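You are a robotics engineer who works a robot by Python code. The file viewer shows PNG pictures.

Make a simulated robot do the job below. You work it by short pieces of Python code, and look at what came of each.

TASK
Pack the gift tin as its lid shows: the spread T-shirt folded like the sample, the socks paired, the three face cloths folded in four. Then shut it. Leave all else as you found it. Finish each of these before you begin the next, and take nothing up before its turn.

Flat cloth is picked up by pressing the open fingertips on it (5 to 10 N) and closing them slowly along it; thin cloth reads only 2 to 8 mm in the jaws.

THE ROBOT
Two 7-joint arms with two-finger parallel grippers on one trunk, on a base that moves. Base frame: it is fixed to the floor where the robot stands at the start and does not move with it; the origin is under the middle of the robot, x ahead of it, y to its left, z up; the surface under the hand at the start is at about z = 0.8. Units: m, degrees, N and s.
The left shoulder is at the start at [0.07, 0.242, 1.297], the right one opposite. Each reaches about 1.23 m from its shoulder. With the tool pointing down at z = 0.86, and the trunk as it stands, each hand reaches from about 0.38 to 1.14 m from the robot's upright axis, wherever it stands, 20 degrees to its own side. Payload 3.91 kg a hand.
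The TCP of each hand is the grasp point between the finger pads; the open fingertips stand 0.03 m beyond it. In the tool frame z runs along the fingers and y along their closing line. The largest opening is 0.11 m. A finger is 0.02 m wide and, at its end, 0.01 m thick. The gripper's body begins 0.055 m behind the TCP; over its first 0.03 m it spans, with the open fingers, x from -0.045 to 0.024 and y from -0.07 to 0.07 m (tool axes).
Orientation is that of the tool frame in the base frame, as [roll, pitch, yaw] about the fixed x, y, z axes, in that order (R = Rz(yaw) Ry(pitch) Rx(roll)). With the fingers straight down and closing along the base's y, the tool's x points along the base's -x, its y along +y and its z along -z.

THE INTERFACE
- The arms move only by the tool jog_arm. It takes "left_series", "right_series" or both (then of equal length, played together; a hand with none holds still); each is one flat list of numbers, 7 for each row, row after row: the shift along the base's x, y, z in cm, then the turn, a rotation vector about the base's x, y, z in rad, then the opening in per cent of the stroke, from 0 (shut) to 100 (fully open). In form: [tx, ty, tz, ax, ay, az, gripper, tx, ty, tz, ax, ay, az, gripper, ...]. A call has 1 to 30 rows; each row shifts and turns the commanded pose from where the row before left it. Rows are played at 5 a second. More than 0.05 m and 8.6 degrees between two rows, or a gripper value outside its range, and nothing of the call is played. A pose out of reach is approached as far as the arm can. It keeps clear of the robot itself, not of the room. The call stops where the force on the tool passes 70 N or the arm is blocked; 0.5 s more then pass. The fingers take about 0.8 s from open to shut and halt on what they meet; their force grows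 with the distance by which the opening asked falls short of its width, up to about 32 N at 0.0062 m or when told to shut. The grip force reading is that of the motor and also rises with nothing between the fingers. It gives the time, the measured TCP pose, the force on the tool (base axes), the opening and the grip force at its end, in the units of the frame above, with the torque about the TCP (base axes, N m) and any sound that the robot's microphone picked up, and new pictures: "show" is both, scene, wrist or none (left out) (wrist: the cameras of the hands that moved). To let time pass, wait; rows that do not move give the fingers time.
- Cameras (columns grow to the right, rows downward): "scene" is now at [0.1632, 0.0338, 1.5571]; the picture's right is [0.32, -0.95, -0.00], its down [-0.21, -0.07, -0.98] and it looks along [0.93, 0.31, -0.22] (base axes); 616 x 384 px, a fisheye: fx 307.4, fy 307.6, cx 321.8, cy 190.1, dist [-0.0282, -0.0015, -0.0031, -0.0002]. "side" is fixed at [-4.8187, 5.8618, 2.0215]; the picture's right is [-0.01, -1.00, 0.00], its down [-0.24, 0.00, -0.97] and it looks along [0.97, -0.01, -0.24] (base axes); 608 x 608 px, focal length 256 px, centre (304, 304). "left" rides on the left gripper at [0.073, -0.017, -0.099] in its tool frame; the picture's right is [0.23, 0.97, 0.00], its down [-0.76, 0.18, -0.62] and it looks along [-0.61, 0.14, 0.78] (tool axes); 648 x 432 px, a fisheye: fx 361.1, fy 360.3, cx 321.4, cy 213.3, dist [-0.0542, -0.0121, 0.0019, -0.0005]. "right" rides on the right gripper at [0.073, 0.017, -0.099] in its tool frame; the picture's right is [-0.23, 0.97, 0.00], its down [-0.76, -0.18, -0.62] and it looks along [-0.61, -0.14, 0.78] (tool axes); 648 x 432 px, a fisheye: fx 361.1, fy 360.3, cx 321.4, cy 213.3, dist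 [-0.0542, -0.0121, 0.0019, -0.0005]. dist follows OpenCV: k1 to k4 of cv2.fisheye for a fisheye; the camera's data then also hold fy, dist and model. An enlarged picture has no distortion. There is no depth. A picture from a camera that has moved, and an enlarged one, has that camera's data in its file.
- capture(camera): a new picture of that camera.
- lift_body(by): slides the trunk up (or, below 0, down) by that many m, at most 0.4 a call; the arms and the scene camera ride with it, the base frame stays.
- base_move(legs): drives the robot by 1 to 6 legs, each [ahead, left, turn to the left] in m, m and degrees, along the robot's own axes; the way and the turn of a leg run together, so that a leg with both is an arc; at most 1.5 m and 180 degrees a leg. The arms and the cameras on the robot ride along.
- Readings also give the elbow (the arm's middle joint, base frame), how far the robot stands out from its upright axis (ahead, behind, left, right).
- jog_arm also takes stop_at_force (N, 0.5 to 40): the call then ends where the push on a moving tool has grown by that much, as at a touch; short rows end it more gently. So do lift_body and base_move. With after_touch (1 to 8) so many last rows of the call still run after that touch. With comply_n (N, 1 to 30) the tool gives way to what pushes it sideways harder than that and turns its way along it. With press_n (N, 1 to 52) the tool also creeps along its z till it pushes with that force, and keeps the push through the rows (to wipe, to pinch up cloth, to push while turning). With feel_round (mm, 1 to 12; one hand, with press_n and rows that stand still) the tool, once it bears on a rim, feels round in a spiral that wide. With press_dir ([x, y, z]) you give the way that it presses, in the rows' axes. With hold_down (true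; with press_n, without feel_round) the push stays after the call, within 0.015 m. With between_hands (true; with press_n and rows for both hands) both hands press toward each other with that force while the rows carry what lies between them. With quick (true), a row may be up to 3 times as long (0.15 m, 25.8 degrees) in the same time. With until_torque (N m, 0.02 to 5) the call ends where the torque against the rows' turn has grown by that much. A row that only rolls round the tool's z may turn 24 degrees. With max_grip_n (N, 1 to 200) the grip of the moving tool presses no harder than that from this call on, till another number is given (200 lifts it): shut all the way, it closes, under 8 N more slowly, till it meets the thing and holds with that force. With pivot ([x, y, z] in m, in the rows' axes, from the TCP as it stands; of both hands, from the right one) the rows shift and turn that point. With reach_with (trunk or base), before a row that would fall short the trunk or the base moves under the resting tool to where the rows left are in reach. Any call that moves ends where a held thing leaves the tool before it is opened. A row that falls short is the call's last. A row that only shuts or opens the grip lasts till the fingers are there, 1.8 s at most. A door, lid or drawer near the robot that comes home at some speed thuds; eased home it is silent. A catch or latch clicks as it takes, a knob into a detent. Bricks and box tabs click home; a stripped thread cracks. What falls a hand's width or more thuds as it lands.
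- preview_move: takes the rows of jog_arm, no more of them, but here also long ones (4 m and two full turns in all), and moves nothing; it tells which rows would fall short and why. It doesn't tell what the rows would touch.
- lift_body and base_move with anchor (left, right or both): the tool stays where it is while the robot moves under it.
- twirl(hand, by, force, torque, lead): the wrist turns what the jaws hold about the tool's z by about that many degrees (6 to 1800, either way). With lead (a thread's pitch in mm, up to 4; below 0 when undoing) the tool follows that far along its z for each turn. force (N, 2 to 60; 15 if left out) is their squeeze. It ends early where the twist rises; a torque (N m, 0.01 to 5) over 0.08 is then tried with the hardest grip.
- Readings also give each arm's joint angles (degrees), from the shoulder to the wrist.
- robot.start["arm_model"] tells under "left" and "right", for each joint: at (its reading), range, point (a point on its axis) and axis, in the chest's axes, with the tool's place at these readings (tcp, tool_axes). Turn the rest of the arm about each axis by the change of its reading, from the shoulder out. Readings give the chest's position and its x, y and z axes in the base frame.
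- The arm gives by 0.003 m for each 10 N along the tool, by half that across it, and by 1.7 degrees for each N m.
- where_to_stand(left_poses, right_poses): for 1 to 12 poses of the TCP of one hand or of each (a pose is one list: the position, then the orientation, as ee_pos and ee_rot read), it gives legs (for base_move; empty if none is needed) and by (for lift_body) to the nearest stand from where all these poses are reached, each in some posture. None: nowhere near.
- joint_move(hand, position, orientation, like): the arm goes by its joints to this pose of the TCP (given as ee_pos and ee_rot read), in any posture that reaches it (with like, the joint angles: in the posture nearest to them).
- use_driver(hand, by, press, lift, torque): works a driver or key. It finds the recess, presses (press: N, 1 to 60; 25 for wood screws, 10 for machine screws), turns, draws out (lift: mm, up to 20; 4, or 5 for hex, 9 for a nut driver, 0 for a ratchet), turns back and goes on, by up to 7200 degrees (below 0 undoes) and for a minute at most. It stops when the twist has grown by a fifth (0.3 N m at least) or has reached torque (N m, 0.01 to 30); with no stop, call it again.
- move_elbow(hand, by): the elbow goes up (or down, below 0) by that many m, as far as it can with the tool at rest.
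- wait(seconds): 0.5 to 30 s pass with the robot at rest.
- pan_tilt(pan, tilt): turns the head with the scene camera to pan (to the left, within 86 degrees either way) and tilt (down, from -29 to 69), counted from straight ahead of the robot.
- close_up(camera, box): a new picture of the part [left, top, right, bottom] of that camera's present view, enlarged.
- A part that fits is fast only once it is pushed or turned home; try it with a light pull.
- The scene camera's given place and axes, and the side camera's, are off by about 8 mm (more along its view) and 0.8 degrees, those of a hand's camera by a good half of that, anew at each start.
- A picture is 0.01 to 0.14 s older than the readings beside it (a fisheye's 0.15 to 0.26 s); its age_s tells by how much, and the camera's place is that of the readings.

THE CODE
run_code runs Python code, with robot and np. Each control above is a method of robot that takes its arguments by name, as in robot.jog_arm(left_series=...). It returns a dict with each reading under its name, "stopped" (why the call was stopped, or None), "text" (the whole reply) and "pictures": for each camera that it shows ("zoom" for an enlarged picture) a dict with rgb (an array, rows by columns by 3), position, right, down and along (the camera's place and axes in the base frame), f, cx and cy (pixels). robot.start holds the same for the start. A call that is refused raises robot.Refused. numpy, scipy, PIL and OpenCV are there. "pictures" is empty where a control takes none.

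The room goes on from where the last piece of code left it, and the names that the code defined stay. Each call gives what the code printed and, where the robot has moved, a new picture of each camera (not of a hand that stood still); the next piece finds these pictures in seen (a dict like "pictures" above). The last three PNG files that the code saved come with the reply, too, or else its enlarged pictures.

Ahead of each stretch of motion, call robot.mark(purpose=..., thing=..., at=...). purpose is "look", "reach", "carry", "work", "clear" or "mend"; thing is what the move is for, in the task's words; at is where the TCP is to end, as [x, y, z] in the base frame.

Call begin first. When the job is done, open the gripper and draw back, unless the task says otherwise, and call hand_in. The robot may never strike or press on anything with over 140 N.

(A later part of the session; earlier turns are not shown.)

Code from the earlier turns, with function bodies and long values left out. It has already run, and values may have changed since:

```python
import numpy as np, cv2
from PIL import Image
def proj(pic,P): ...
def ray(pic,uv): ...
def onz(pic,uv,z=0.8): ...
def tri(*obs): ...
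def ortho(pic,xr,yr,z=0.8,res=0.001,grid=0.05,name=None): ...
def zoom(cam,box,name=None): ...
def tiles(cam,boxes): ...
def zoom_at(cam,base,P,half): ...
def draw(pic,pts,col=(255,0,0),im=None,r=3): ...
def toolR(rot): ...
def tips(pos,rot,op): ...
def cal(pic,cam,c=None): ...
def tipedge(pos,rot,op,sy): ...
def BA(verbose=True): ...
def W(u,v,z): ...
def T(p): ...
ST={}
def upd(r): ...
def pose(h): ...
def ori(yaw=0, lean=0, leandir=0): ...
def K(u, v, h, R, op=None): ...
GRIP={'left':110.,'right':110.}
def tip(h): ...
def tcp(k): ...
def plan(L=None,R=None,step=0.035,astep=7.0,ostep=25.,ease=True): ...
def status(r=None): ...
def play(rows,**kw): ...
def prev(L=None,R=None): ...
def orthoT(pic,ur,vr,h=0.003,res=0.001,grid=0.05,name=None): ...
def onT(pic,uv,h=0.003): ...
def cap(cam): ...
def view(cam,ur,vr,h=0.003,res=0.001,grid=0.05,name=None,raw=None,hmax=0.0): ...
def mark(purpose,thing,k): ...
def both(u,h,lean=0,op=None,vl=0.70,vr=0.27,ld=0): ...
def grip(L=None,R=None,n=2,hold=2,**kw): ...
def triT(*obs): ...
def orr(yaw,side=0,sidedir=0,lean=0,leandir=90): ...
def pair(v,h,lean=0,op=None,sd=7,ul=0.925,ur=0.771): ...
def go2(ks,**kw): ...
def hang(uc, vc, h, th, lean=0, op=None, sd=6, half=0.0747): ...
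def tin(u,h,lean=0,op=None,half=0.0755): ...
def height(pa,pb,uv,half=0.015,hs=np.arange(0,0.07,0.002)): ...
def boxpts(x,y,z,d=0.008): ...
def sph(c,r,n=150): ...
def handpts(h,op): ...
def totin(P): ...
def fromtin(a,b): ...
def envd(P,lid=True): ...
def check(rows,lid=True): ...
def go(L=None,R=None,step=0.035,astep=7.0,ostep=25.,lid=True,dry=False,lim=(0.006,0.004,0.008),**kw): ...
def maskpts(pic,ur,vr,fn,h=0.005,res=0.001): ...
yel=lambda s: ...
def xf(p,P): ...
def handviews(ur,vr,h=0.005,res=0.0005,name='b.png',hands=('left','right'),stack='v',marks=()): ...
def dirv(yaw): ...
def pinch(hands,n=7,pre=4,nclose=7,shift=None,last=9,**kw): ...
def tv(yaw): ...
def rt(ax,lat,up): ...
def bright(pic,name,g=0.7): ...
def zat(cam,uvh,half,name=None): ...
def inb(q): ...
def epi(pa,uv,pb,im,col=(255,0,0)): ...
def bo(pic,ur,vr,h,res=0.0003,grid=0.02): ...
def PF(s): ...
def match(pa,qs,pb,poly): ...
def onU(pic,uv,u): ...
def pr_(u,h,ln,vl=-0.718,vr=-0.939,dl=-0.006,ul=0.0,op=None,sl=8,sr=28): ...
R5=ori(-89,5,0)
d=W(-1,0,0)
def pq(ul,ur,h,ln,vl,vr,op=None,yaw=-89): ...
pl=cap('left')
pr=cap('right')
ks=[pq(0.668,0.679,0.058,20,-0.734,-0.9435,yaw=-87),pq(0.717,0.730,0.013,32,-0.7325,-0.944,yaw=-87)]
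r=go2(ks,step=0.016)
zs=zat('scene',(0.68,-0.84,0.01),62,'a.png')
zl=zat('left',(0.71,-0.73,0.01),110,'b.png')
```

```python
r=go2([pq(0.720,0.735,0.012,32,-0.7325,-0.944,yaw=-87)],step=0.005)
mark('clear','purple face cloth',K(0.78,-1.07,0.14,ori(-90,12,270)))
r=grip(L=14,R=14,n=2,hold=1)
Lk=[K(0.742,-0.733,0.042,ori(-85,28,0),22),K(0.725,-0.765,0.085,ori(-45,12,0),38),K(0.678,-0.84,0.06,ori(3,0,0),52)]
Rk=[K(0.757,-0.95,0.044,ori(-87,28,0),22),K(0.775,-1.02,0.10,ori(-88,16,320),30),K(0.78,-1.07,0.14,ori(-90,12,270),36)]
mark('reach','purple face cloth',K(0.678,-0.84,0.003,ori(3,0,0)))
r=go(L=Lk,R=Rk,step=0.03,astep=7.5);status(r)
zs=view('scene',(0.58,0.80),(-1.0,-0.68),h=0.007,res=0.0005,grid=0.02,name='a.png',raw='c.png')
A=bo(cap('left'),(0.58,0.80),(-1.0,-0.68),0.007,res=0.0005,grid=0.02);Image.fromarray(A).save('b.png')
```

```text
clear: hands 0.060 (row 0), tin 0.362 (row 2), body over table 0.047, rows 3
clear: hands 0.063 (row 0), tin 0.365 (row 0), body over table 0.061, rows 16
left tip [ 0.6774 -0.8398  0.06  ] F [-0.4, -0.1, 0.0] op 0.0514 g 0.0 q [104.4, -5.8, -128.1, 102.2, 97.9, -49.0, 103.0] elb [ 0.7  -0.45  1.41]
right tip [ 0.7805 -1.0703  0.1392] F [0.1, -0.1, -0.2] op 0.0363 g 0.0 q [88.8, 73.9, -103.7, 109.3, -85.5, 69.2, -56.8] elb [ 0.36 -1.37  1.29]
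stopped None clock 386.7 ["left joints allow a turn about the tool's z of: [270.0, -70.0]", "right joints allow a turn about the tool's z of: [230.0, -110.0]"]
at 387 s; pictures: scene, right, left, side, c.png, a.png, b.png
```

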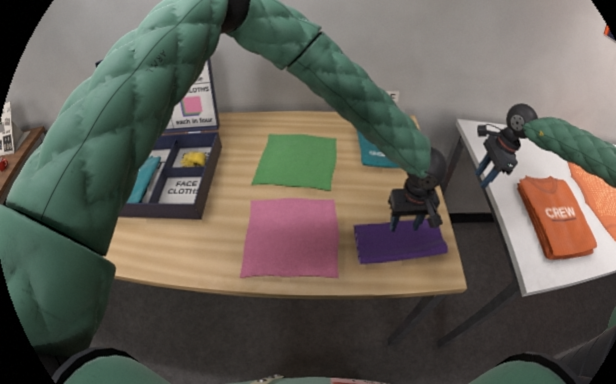

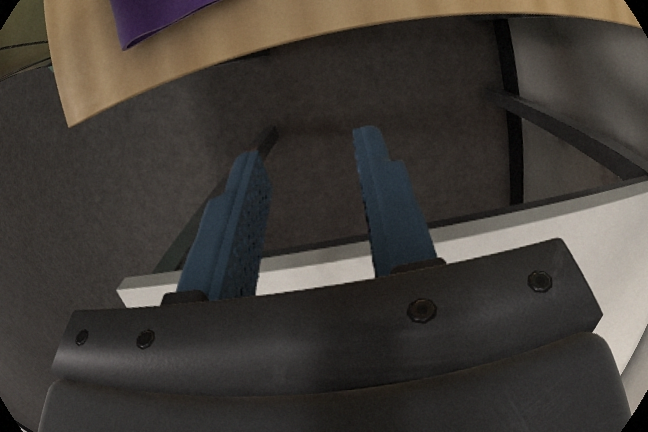

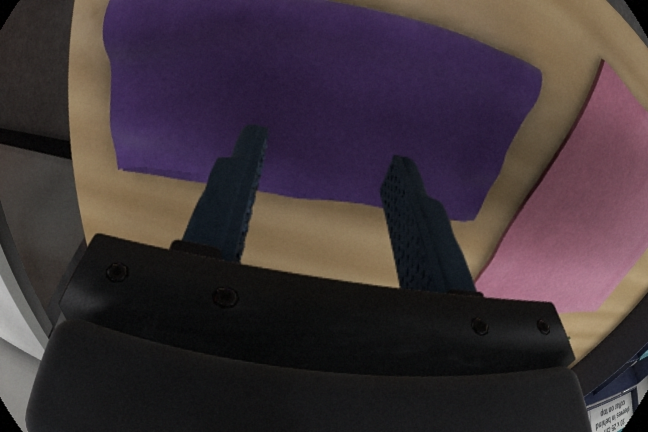

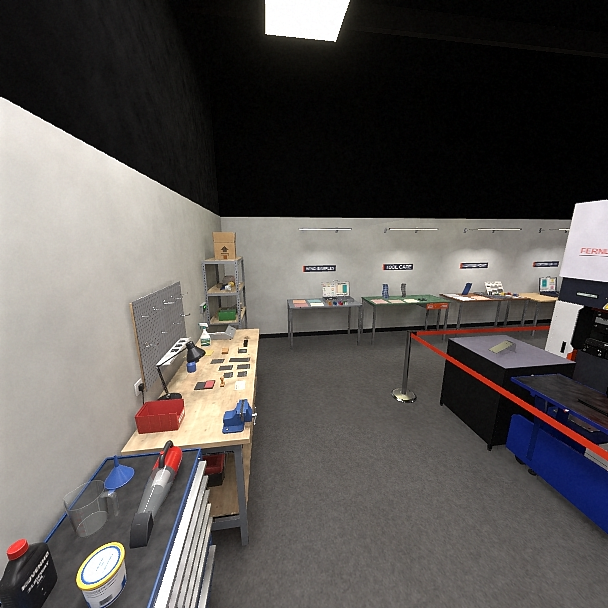

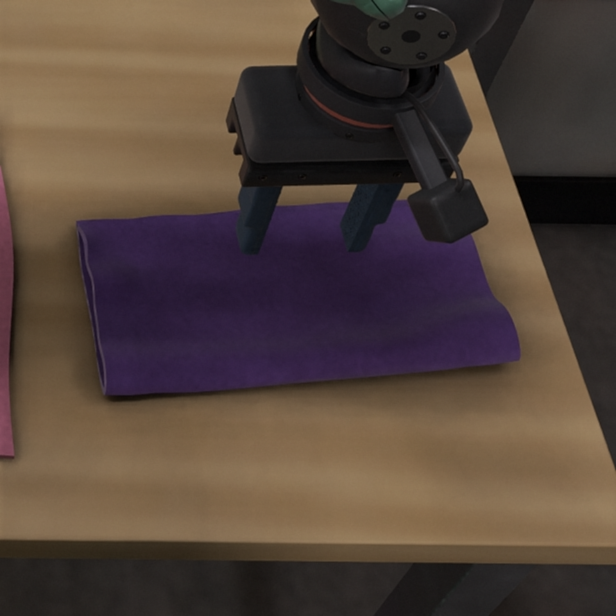

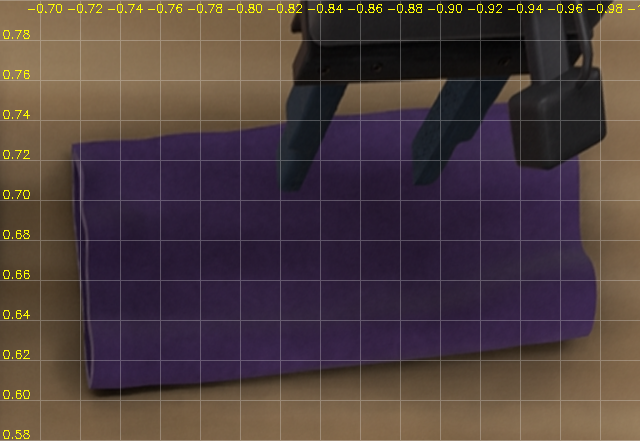

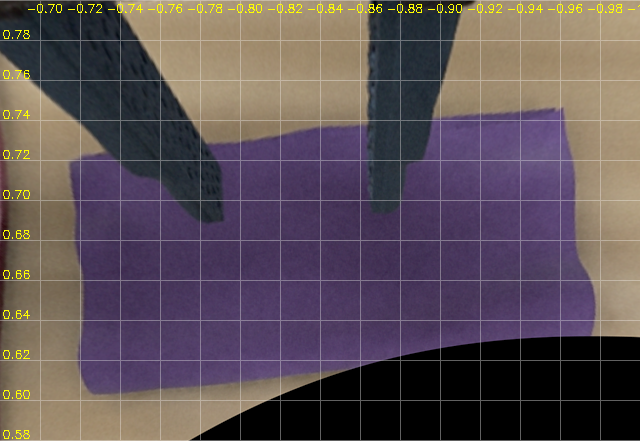

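```python
GRIP['left']=51.4
R0=ori(5.3,0,0)
r=go(L=[K(0.678,-0.8433,0.013,R0)],step=0.02)
r=pinch(['left'],n=8,nclose=9,last=12,max_grip_n=25)
zs=zat('scene',(0.68,-0.84,0.01),62,'a.png')
zl=zat('left',(0.67,-0.845,0.01),170,'b.png')
if ST['left_opening']>0.004:
    mark('carry','purple face cloth',K(0.82,-0.14,0.01,ori(0,0,0)))
    r=go(L=[K(0.680,-0.8433,0.06,R0),K(0.69,-0.83,0.16,R0)],step=np.array([0.015,0.025]));status(r)
    zs=zat('scene',(0.69,-0.83,0.09),62,'c.png')
```

```text
clear: hands 0.142 (row 0), tin 0.503 (row 3), body over table 0.098, rows 4
left tip [ 0.6783 -0.8438  0.0047] F [-0.3, -2.2, 8.4] op 0.0092 g 22.5 q [97.7, -5.6, -128.3, 99.1, 91.5, -50.0, 107.1] elb [ 0.71 -0.45  1.35]
right tip [ 0.7805 -1.0701  0.1396] F [0.0, -0.2, 0.2] op 0.0363 g 0.1 q [88.8, 73.8, -103.7, 109.3, -85.5, 69.3, -56.8] elb [ 0.36 -1.37  1.29]
stopped None clock 394.1 ["left joints allow a turn about the tool's z of: [270.0, -70.0]"]
clear: hands 0.121 (row 7), tin 0.503 (row 0), body over table 0.094, rows 10
left tip [ 0.6898 -0.8295  0.1563] F [-0.3, 0.0, -0.6] op 0.0089 g 22.8 q [108.0, 0.4, -120.3, 105.6, 101.1, -56.8, 102.0] elb [ 0.69 -0.4   1.45]
right tip [ 0.7805 -1.07    0.1396] F [0.0, 0.1, 0.0] op 0.0363 g 0.1 q [88.9, 73.9, -103.7, 109.4, -85.5, 69.3, -56.8] elb [ 0.36 -1.37  1.29]
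stopped None clock 397.2 ["left joints allow a turn about the tool's z of: [270.0, -90.0]"]
at 398 s; pictures: scene, left, side, a.png, b.png, c.png
```

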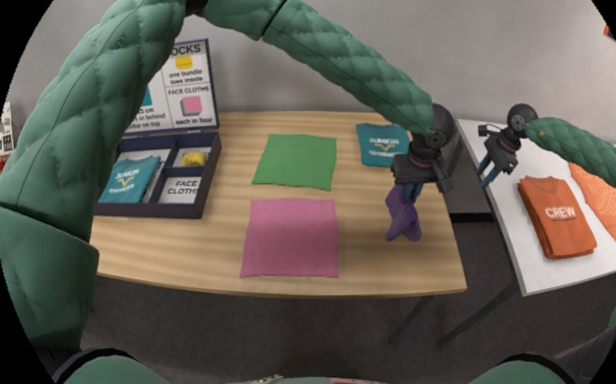

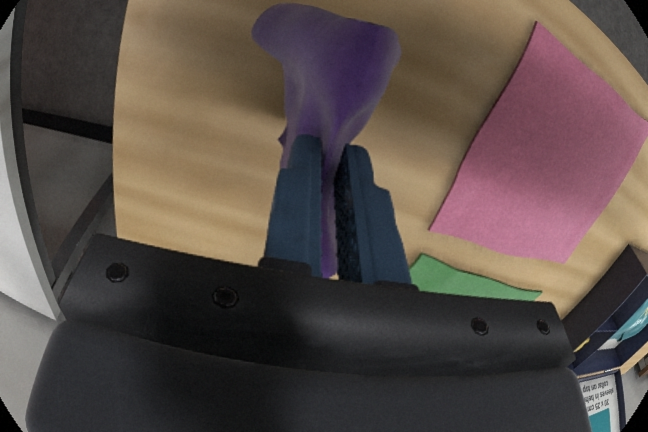

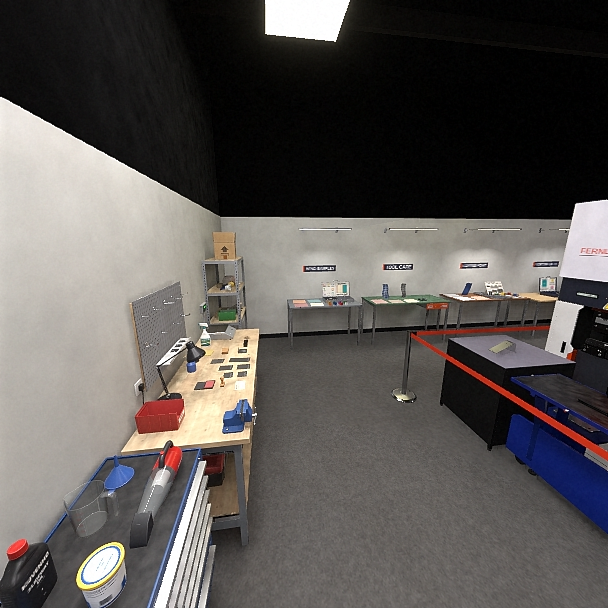

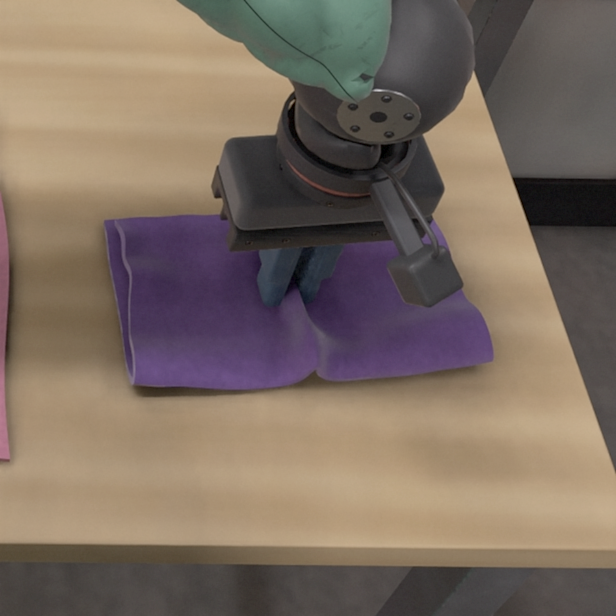

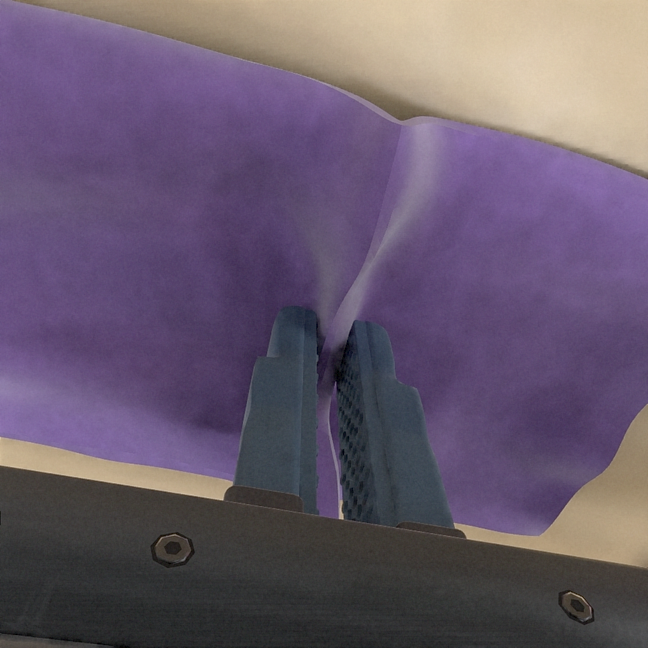

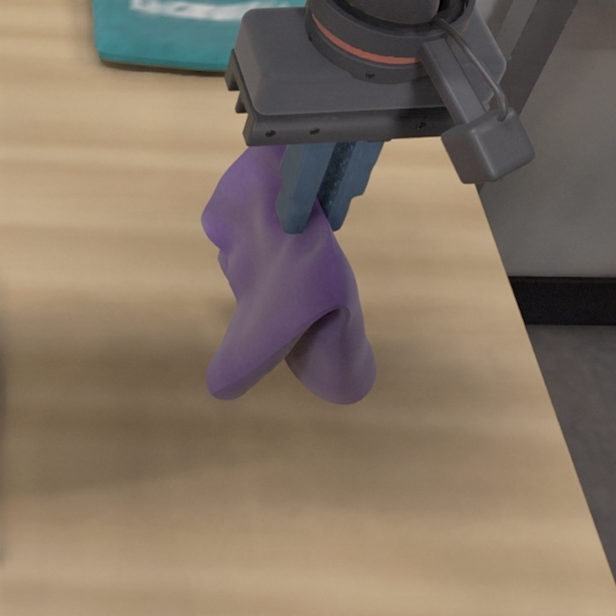

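```python
pl=cap('left')
print(triT((zs,(222,398)),(pl,(392,35))),triT((zs,(350,403)),(pl,(262,25))))
z=zat('scene',(0.82,-0.18,0.03),45,'a.png')
zl=zat('left',(0.69,-0.83,0.08),200,'b.png')
A=bo(z,(0.70,0.93),(-0.31,-0.07),0.074,res=0.0005,grid=0.02);B=bo(z,(0.70,0.93),(-0.31,-0.07),0.003,res=0.0005,grid=0.02)
Image.fromarray(np.hstack([A,B])).save('c.png')
```

```text
(array([ 0.6409, -0.7975,  0.0568]), array([0.0025, 0.0025])) (array([ 0.6672, -0.8837,  0.0141]), array([0.0003, 0.0003]))
at 398 s; pictures: a.png, b.png, c.png
```

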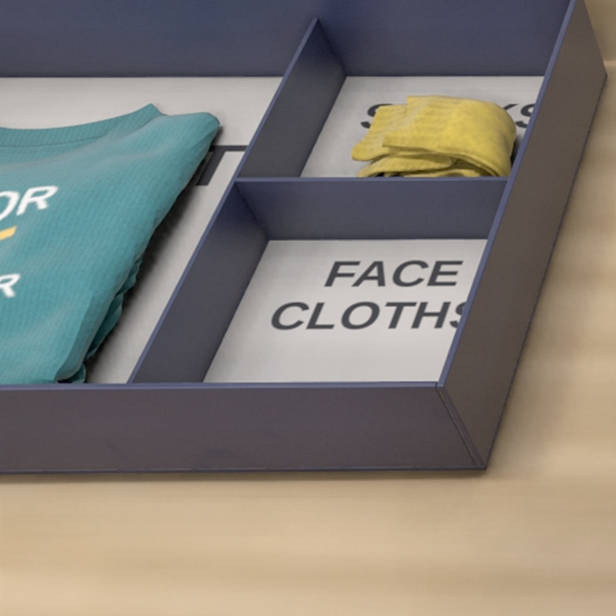

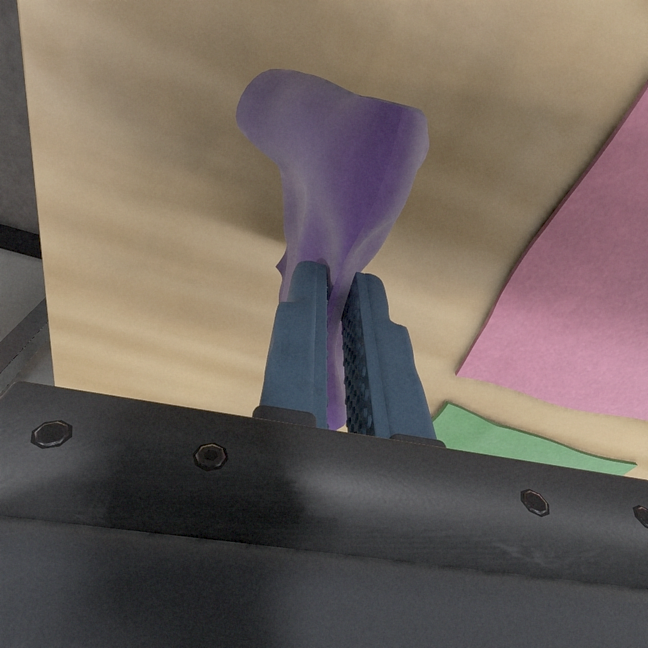

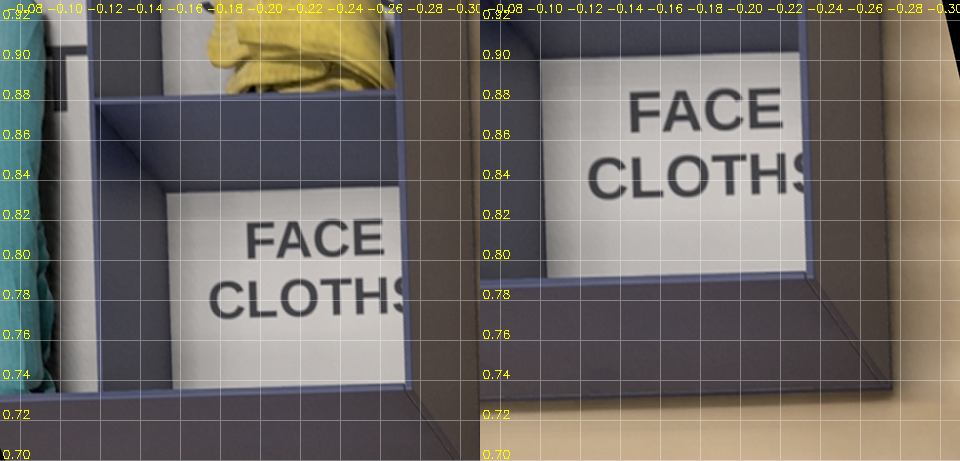

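```python
R0=ori(1.8,0,0)
Lk=[K(0.72,-0.74,0.185,ori(4,0,0)),K(0.80,-0.46,0.185,R0),K(0.819,-0.31,0.15,ori(1.8,8,92)),K(0.819,-0.235,0.10,ori(1.8,16,92))]
go(L=Lk,dry=True);prev(Lk,None)
r=go(L=Lk,step=np.array([0.03,0.04,0.03,0.018]));status(r)
zs=zat('scene',(0.82,-0.25,0.08),45,'a.png')
zl=zat('left',(0.82,-0.26,0.08),200,'b.png')
```

```text
clear: hands 0.133 (row 0), tin 0.036 (row 19), body over table 0.163, rows 20
every row is in reach
clear: hands 0.131 (row 0), tin 0.036 (row 22), body over table 0.163, rows 23
left tip [ 0.819  -0.2338  0.1005] F [-0.2, -0.4, -0.1] op 0.0085 g 22.9 q [98.7, 63.6, -121.3, 105.6, 100.5, -55.6, 36.8] elb [0.44 0.1  1.32]
right tip [ 0.7805 -1.0693  0.1397] F [-0.2, -0.3, 0.2] op 0.0363 g 0.0 q [88.7, 74.0, -103.7, 108.9, -85.1, 69.1, -57.5] elb [ 0.36 -1.37  1.29]
stopped None clock 403.1 ["left joints allow a turn about the tool's z of: [200.0, -140.0]"]
at 403 s; pictures: scene, left, side, a.png, b.png
```

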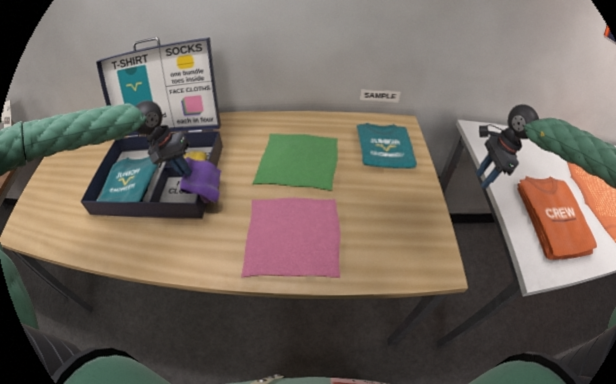

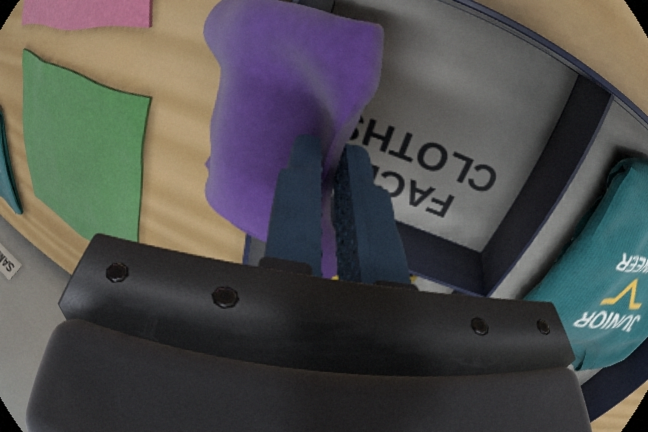

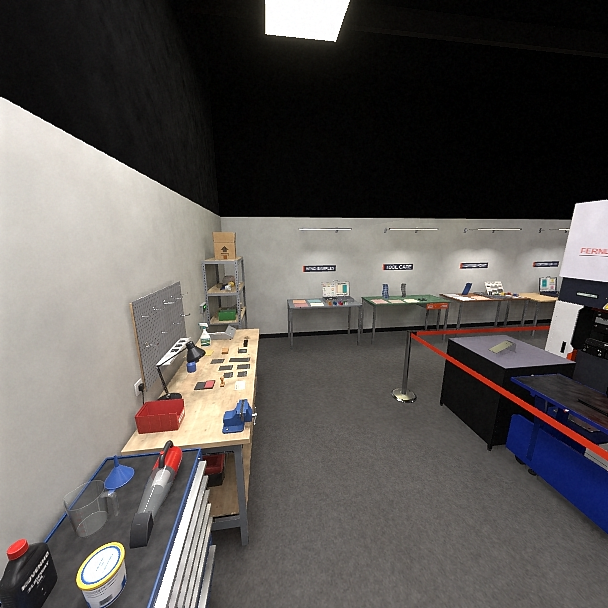

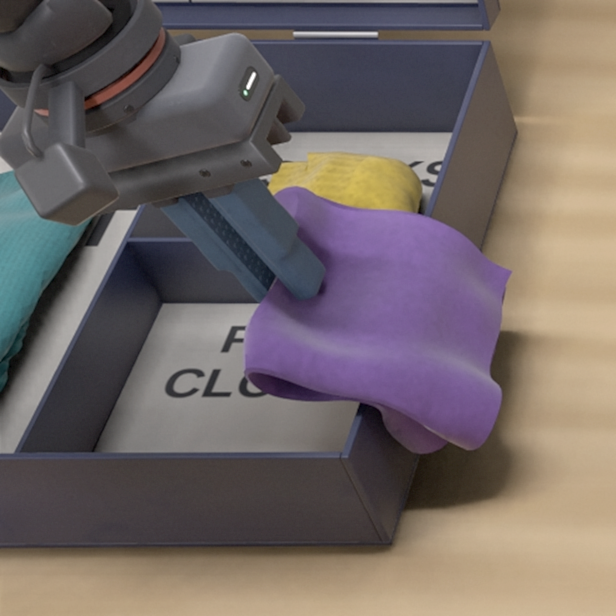

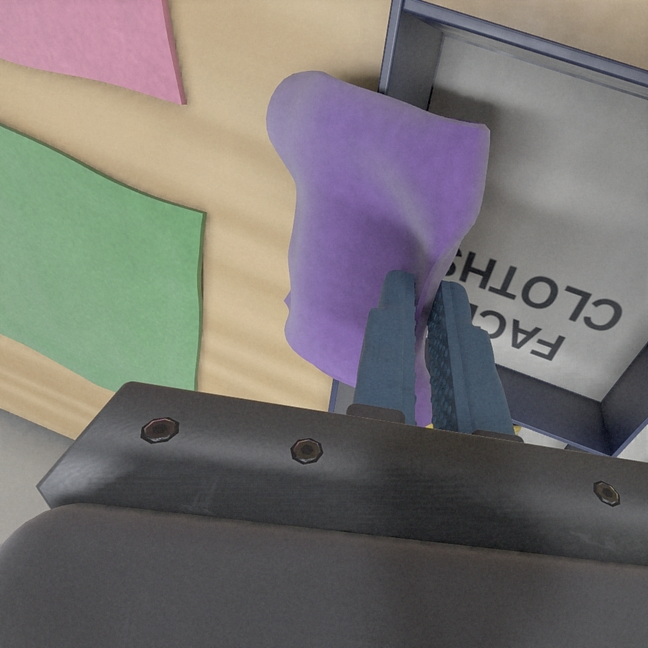

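```python
R1=ori(1.8,18,92)
Lk=[K(0.820,-0.195,0.062,R1),K(0.820,-0.165,0.034,R1),K(0.820,-0.146,0.022,R1)]
r=go(L=Lk,step=0.013);status(r)
zs=zat('scene',(0.82,-0.20,0.04),40,'a.png')
zl=zat('left',(0.82,-0.20,0.02),215,'b.png')
A=bo(cap('left'),(0.72,0.92),(-0.29,-0.08),0.018,res=0.0004,grid=0.02);Image.fromarray(A).save('c.png')
```

```text
clear: hands 0.728 (row 0), tin 0.020 (row 10), body over table 0.082, rows 11
left tip [ 0.8202 -0.1455  0.0225] F [-0.2, -0.5, 1.6] op 0.0085 g 24.2 q [90.8, 66.3, -120.3, 96.0, 106.6, -52.0, 21.0] elb [0.42 0.11 1.29]
right tip [ 0.7805 -1.0692  0.1399] F [0.2, 0.0, -0.2] op 0.0363 g 0.1 q [88.6, 74.0, -103.8, 108.8, -85.2, 69.0, -57.5] elb [ 0.36 -1.37  1.29]
stopped None clock 405.6 ["left joints allow a turn about the tool's z of: [190.0, -160.0]"]
at 406 s; pictures: scene, left, side, a.png, b.png, c.png
```

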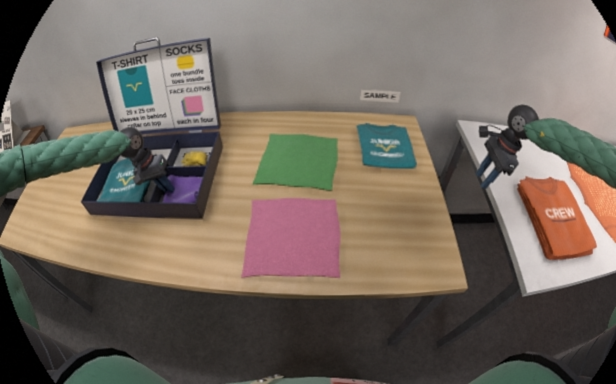

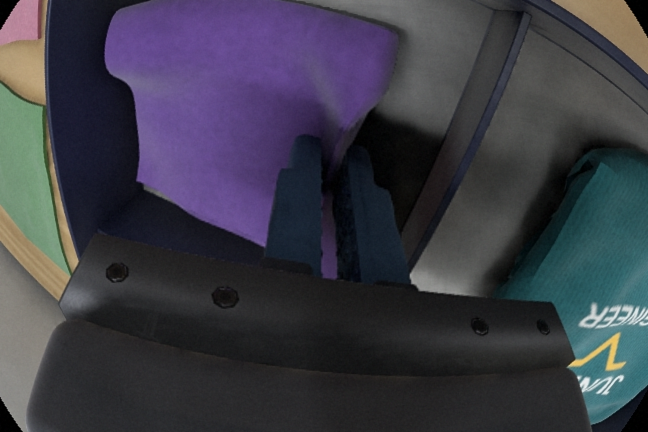

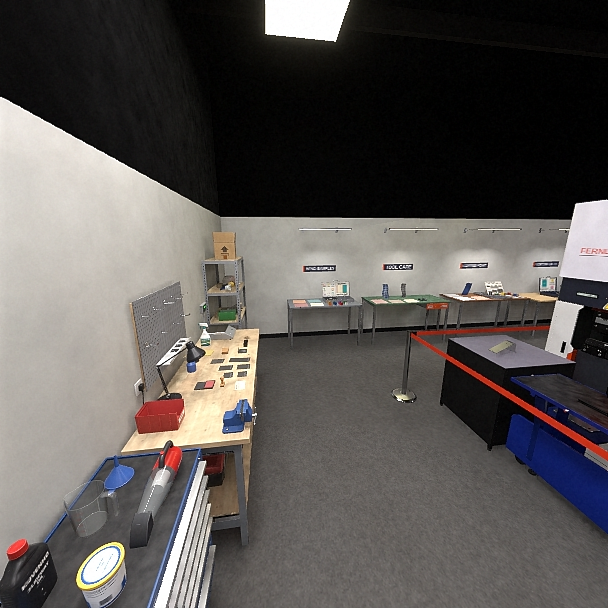

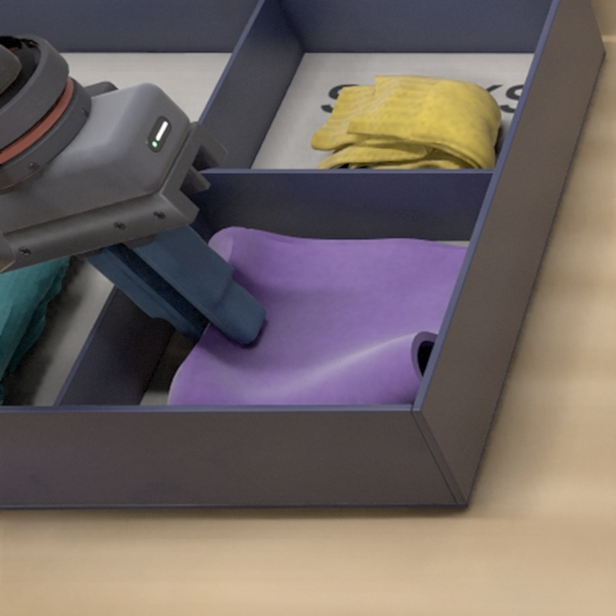

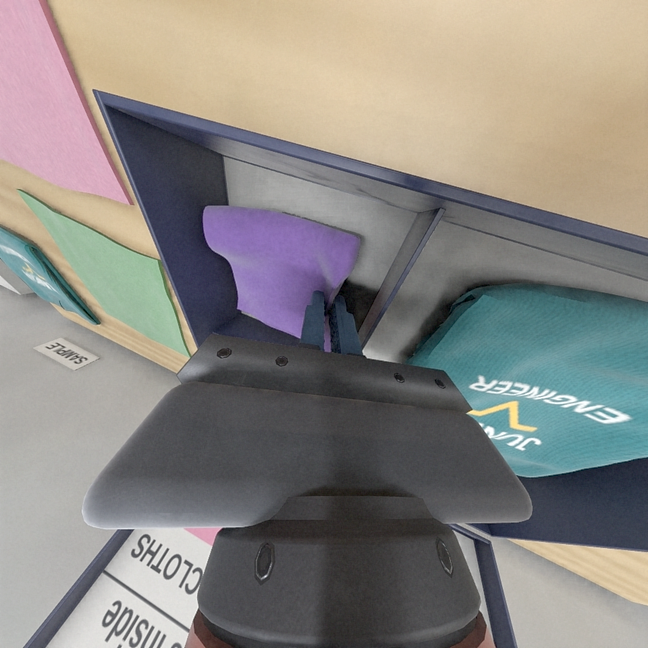

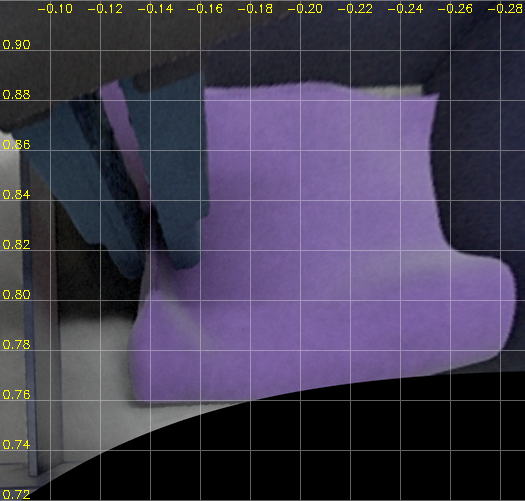

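```python
mark('clear','purple face cloth',K(0.84,-0.19,0.11,ori(-20,5,92)))
Lk=[K(0.820,-0.146,0.024,ori(1.8,16,92),26),K(0.820,-0.141,0.05,ori(1.8,12,92),28),K(0.83,-0.17,0.10,ori(-25,3,92),32)]
r=go(L=Lk,step=np.array([0.01,0.012,0.02]),ostep=7);status(r)
zs=zat('scene',(0.82,-0.19,0.03),36,'a.png')
zl=zat('left',(0.82,-0.19,0.02),130,'b.png')
```

```text
clear: hands 0.762 (row 11), tin 0.009 (row 4), body over table 0.082, rows 12
left tip [ 0.83   -0.1705  0.0993] F [-0.5, -0.1, -0.3] op 0.0327 g 0.1 q [100.5, 63.1, -123.1, 103.3, 91.3, -63.5, 12.9] elb [0.44 0.1  1.33]
right tip [ 0.7805 -1.0694  0.1397] F [0.0, 0.0, 0.1] op 0.0363 g 0.2 q [88.6, 74.0, -103.8, 108.8, -85.2, 69.0, -57.5] elb [ 0.36 -1.37  1.29]
stopped None clock 408.9 ["left joints allow a turn about the tool's z of: [180.0, -160.0]"]
at 409 s; pictures: scene, left, side, a.png, b.png
```

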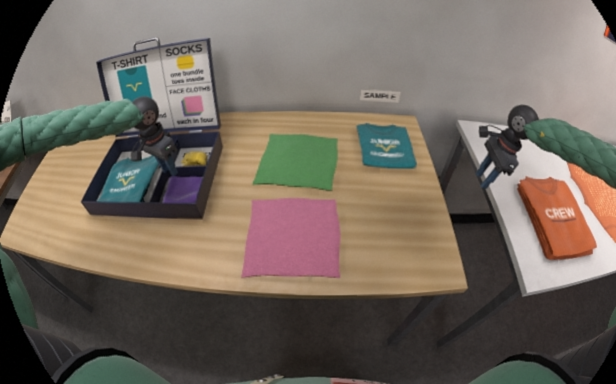

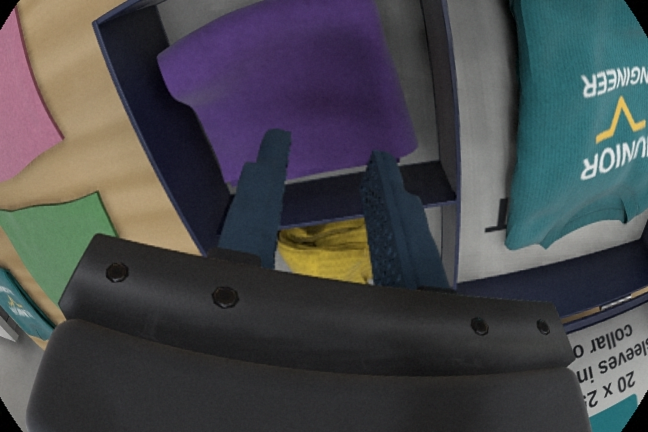

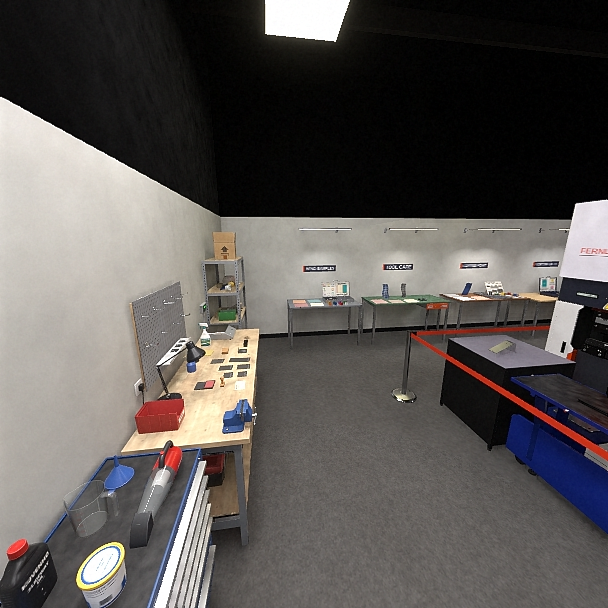

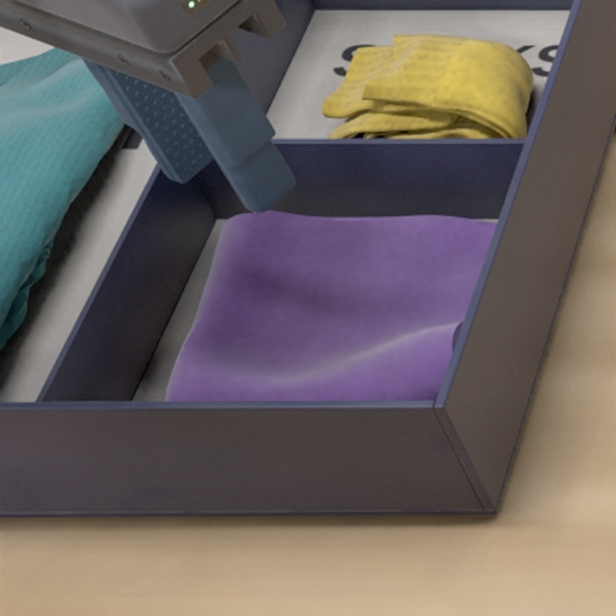

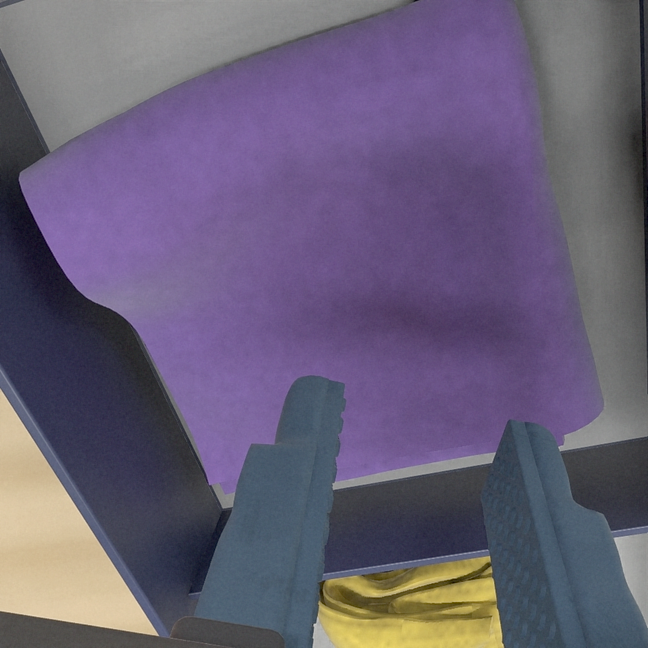

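```python
print('loop top',triT((zs,(458,323)),(zl,(80,292))))
for q in [(300,260),(400,280),(260,320),(330,365),(420,350),(230,385),(420,390),(380,235)]:
    print(q,height(zs,zl,q,half=0.012,hs=np.arange(0.005,0.06,0.002)))
A=bo(zl,(0.72,0.92),(-0.29,-0.08),0.018,res=0.0004,grid=0.02);Image.fromarray(A).save('c.png')
z=view('scene',(0.84,1.16),(-0.72,-0.38),h=0.003,res=0.0005,grid=0.02,name='b.png')
G=maskpts(z,(0.84,1.16),(-0.72,-0.38),lambda h:(h[...,0]>40)&(h[...,0]<75)&(h[...,1]>60),h=0.003,res=0.0005)
def corners(G):
    c=G.mean(0);return [G[np.argmax((G-c)@np.array(d))].round(4) for d in((-1,1),(-1,-1),(1,1),(1,-1))]
print('near L, near R, far L, far R',corners(G))
```

```text
loop top (array([ 0.8011, -0.2544,  0.0471]), array([0.0005, 0.0005]))
(300, 260) (array([ 0.834, -0.178,  0.049]), np.float64(0.85))
(400, 280) (array([ 0.829, -0.22 ,  0.043]), np.float64(0.42))
(260, 320) (array([ 0.798, -0.174,  0.051]), np.float64(0.67))
(330, 365) (array([ 0.784, -0.204,  0.039]), np.float64(0.66))
(420, 350) (array([ 0.785, -0.244,  0.049]), np.float64(0.51))
(230, 385) (array([ 0.776, -0.164,  0.035]), np.float64(0.76))
(420, 390) (array([ 0.783, -0.237,  0.025]), np.float64(0.58))
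(380, 235) (array([ 0.875, -0.19 ,  0.021]), np.float64(0.62))
near L, near R, far L, far R [array([ 0.874, -0.408]), array([ 0.8545, -0.654 ]), array([ 1.1265, -0.431 ]), array([ 1.1055, -0.6785])]
at 409 s; pictures: c.png, b.png
```

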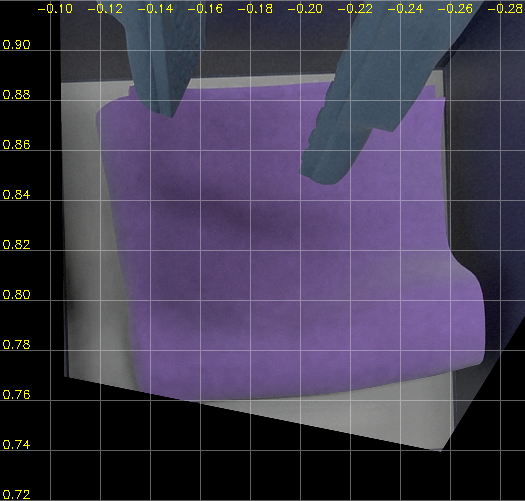

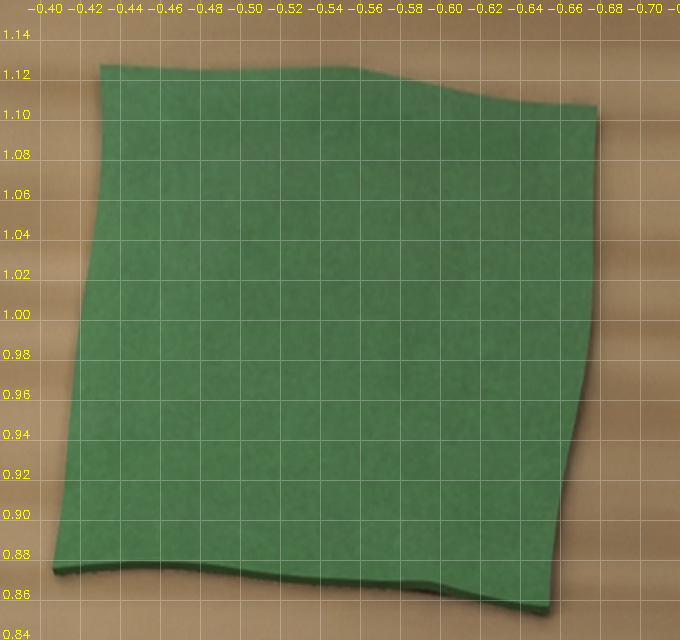

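```python
RG=ori(-95.4,4,-5.4)
Lk=[K(0.90,-0.31,0.125,ori(-55,3,30),36),K(1.06,-0.43,0.085,ori(-88,4,0),38),K(1.119,-0.4465,0.03,RG,38)]
Rk=[K(0.88,-0.90,0.135,ori(-92,6,290),38),K(1.05,-0.70,0.09,ori(-95,4,-5),38),K(1.0995,-0.662,0.03,RG,38)]
go(L=Lk,R=Rk,dry=True);prev(Lk,Rk)
```

```text
clear: hands 0.065 (row 17), tin 0.043 (row 2), body over table 0.110, rows 18
every row is in reach
at 409 s; pictures: scene, side
```

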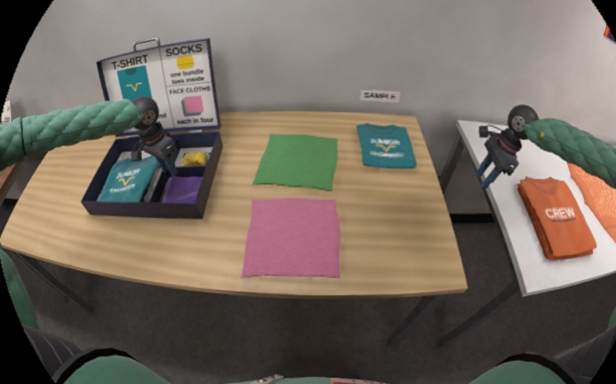

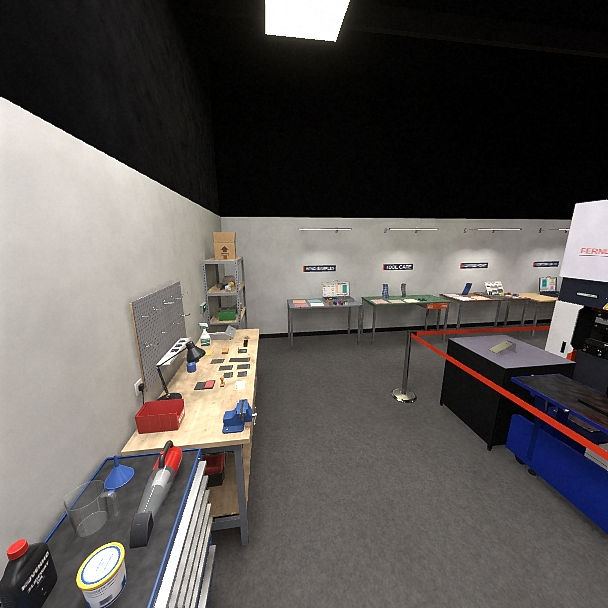

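```python
mark('reach','green face cloth',K(1.085,-0.662,0.002,RG))
r=go(L=Lk,R=Rk,step=0.035,astep=7.5);status(r)
pl=cap('left');pr=cap('right')
A=bo(pl,(1.06,1.16),(-0.50,-0.40),0.003,res=0.0002,grid=0.01);B=bo(pr,(1.04,1.14),(-0.72,-0.62),0.003,res=0.0002,grid=0.01)
Image.fromarray(np.hstack([A,B])).save('a.png')
```

```text
clear: hands 0.065 (row 17), tin 0.043 (row 2), body over table 0.110, rows 18
left tip [ 1.1185 -0.4461  0.0293] F [-0.3, -0.1, -0.2] op 0.0387 g 0.0 q [84.1, 17.0, -111.2, 48.0, 103.2, -72.3, -65.7] elb [ 0.69 -0.25  1.24]
right tip [ 1.0991 -0.6602  0.0297] F [-0.3, 0.0, 0.3] op 0.0363 g 0.1 q [80.7, 11.8, -102.3, 49.1, -84.9, 75.6, -46.9] elb [ 0.7  -0.93  1.21]
stopped None clock 412.9 ["left joints allow a turn about the tool's z of: [100.0, -240.0]", "right joints allow a turn about the tool's z of: [220.0, -120.0]"]
at 413 s; pictures: scene, right, left, side, a.png
```

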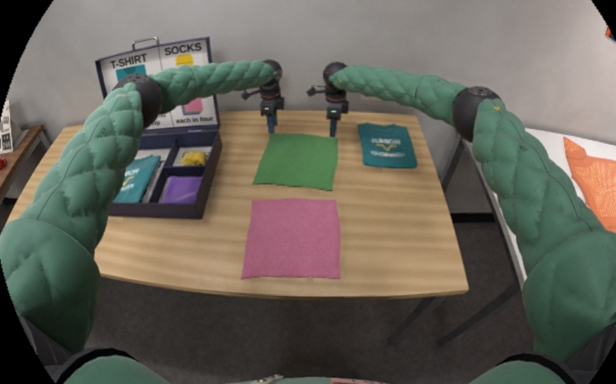

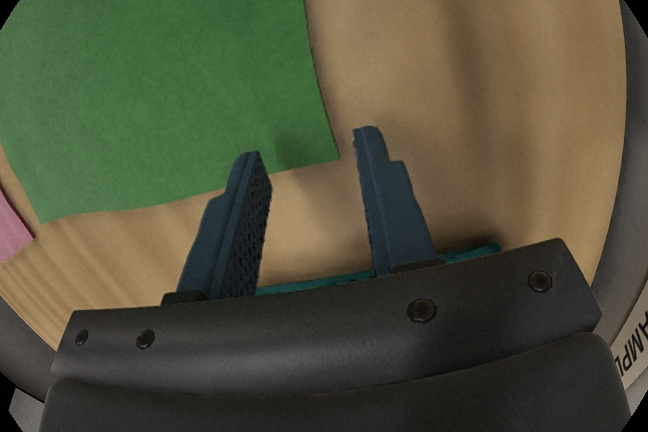

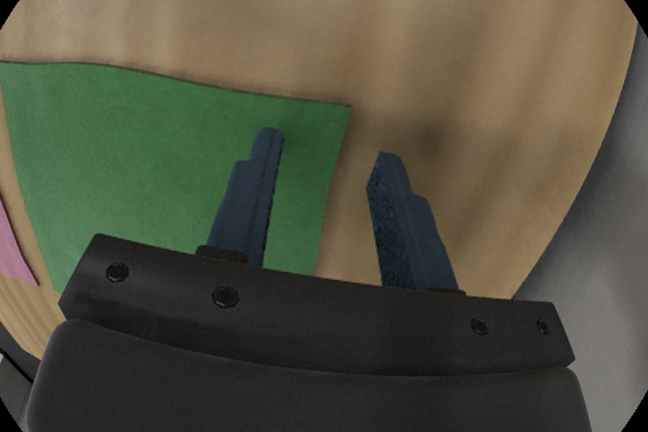

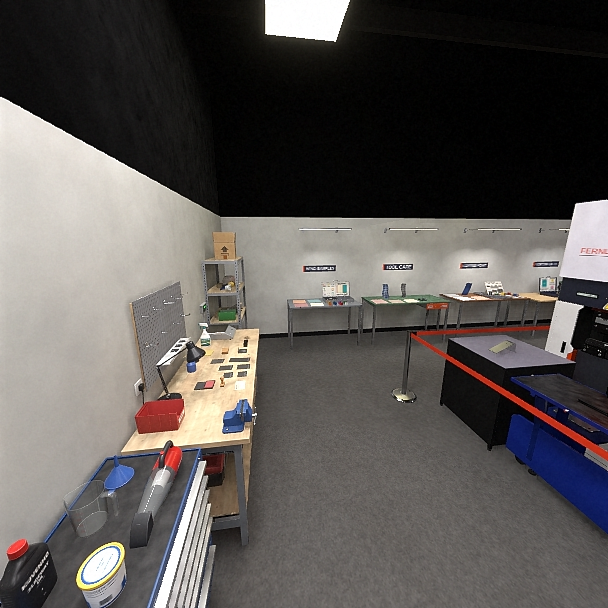

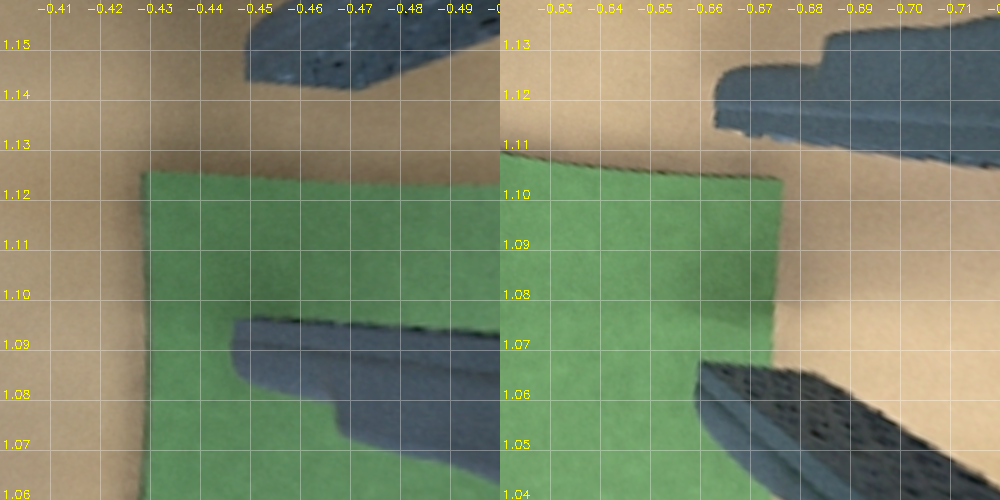

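```python
GRIP['left']=38.7;GRIP['right']=36.3
r=go(L=[K(1.121,-0.4458,0.008,RG)],R=[K(1.1005,-0.659,0.008,RG)],step=0.015)
dv=np.array([-np.cos(np.radians(-5.4)),-np.sin(np.radians(-5.4))])
d=W(dv[0],dv[1],0)
r=pinch(['left','right'],n=7,shift={'left':d*0.0172,'right':d*0.016},max_grip_n=25,press_dir=[0,0,-1])
PL,PR=np.array([1.1247,-0.4455]),np.array([1.1055,-0.659]);NL,NR=np.array([0.8735,-0.424]),np.array([0.856,-0.637])
def fk(f,h,ln,op=None,yaw=-95.4,dirf=174.6):
    a=PL+(NL-PL)*f;b=PR+(NR-PR)*f;Rr=ori(yaw,abs(ln),dirf if ln>=0 else dirf-180)
    return (K(a[0],a[1],h,Rr,op),K(b[0],b[1],h,Rr,op))
if min(ST['left_opening'],ST['right_opening'])>0.0015:
    ks=[fk(0.14,0.028,-8),fk(0.33,0.080,-8),fk(0.505,0.120,0)]
    mark('work','green face cloth',fk(0.97,0.012,30)[1])
    r=go2(ks,step=0.018);status(r)
zs=zat('scene',(0.98,-0.545,0.06),55,'a.png')
handviews((0.83,1.05),(-0.71,-0.38),h=0.003,res=0.0006,name='b.png',stack='h')
zl=zat('left',tip('left')+[0,0.01,0],90,'c.png')
```

```text
clear: hands 0.062 (row 2), tin 0.079 (row 0), body over table 0.088, rows 3
left tip [ 1.1055 -0.4431  0.0045] F [1.1, 1.1, 11.8] op 0.004 g 20.4 q [83.2, 17.5, -112.5, 49.5, 102.5, -70.2, -65.3] elb [ 0.69 -0.24  1.22]
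right tip [ 1.0864 -0.657   0.004 ] F [3.0, 1.7, 10.9] op 0.005 g 19.7 q [79.3, 11.8, -103.0, 50.1, -86.3, 74.0, -46.2] elb [ 0.7  -0.93  1.19]
stopped None clock 416.5 ["left joints allow a turn about the tool's z of: [100.0, -240.0]", "right joints allow a turn about the tool's z of: [220.0, -120.0]"]
clear: hands 0.062 (row 0), tin 0.074 (row 3), body over table 0.090, rows 11
left tip [ 0.9963 -0.4366  0.1149] F [-0.3, -0.2, -0.1] op 0.0025 g 31.9 q [94.2, 32.3, -113.8, 83.0, 96.2, -68.7, -46.7] elb [ 0.65 -0.11  1.32]
right tip [ 0.9781 -0.6499  0.1154] F [0.0, 0.0, -0.1] op 0.0025 g 27.7 q [87.5, 24.4, -103.1, 82.5, -90.9, 75.1, -25.8] elb [ 0.68 -1.05  1.27]
stopped None clock 419.9 ["left joints allow a turn about the tool's z of: [120.0, -230.0]", "right joints allow a turn about the tool's z of: [200.0, -140.0]"]
at 420 s; pictures: scene, right, left, side, a.png, b.png, c.png
```

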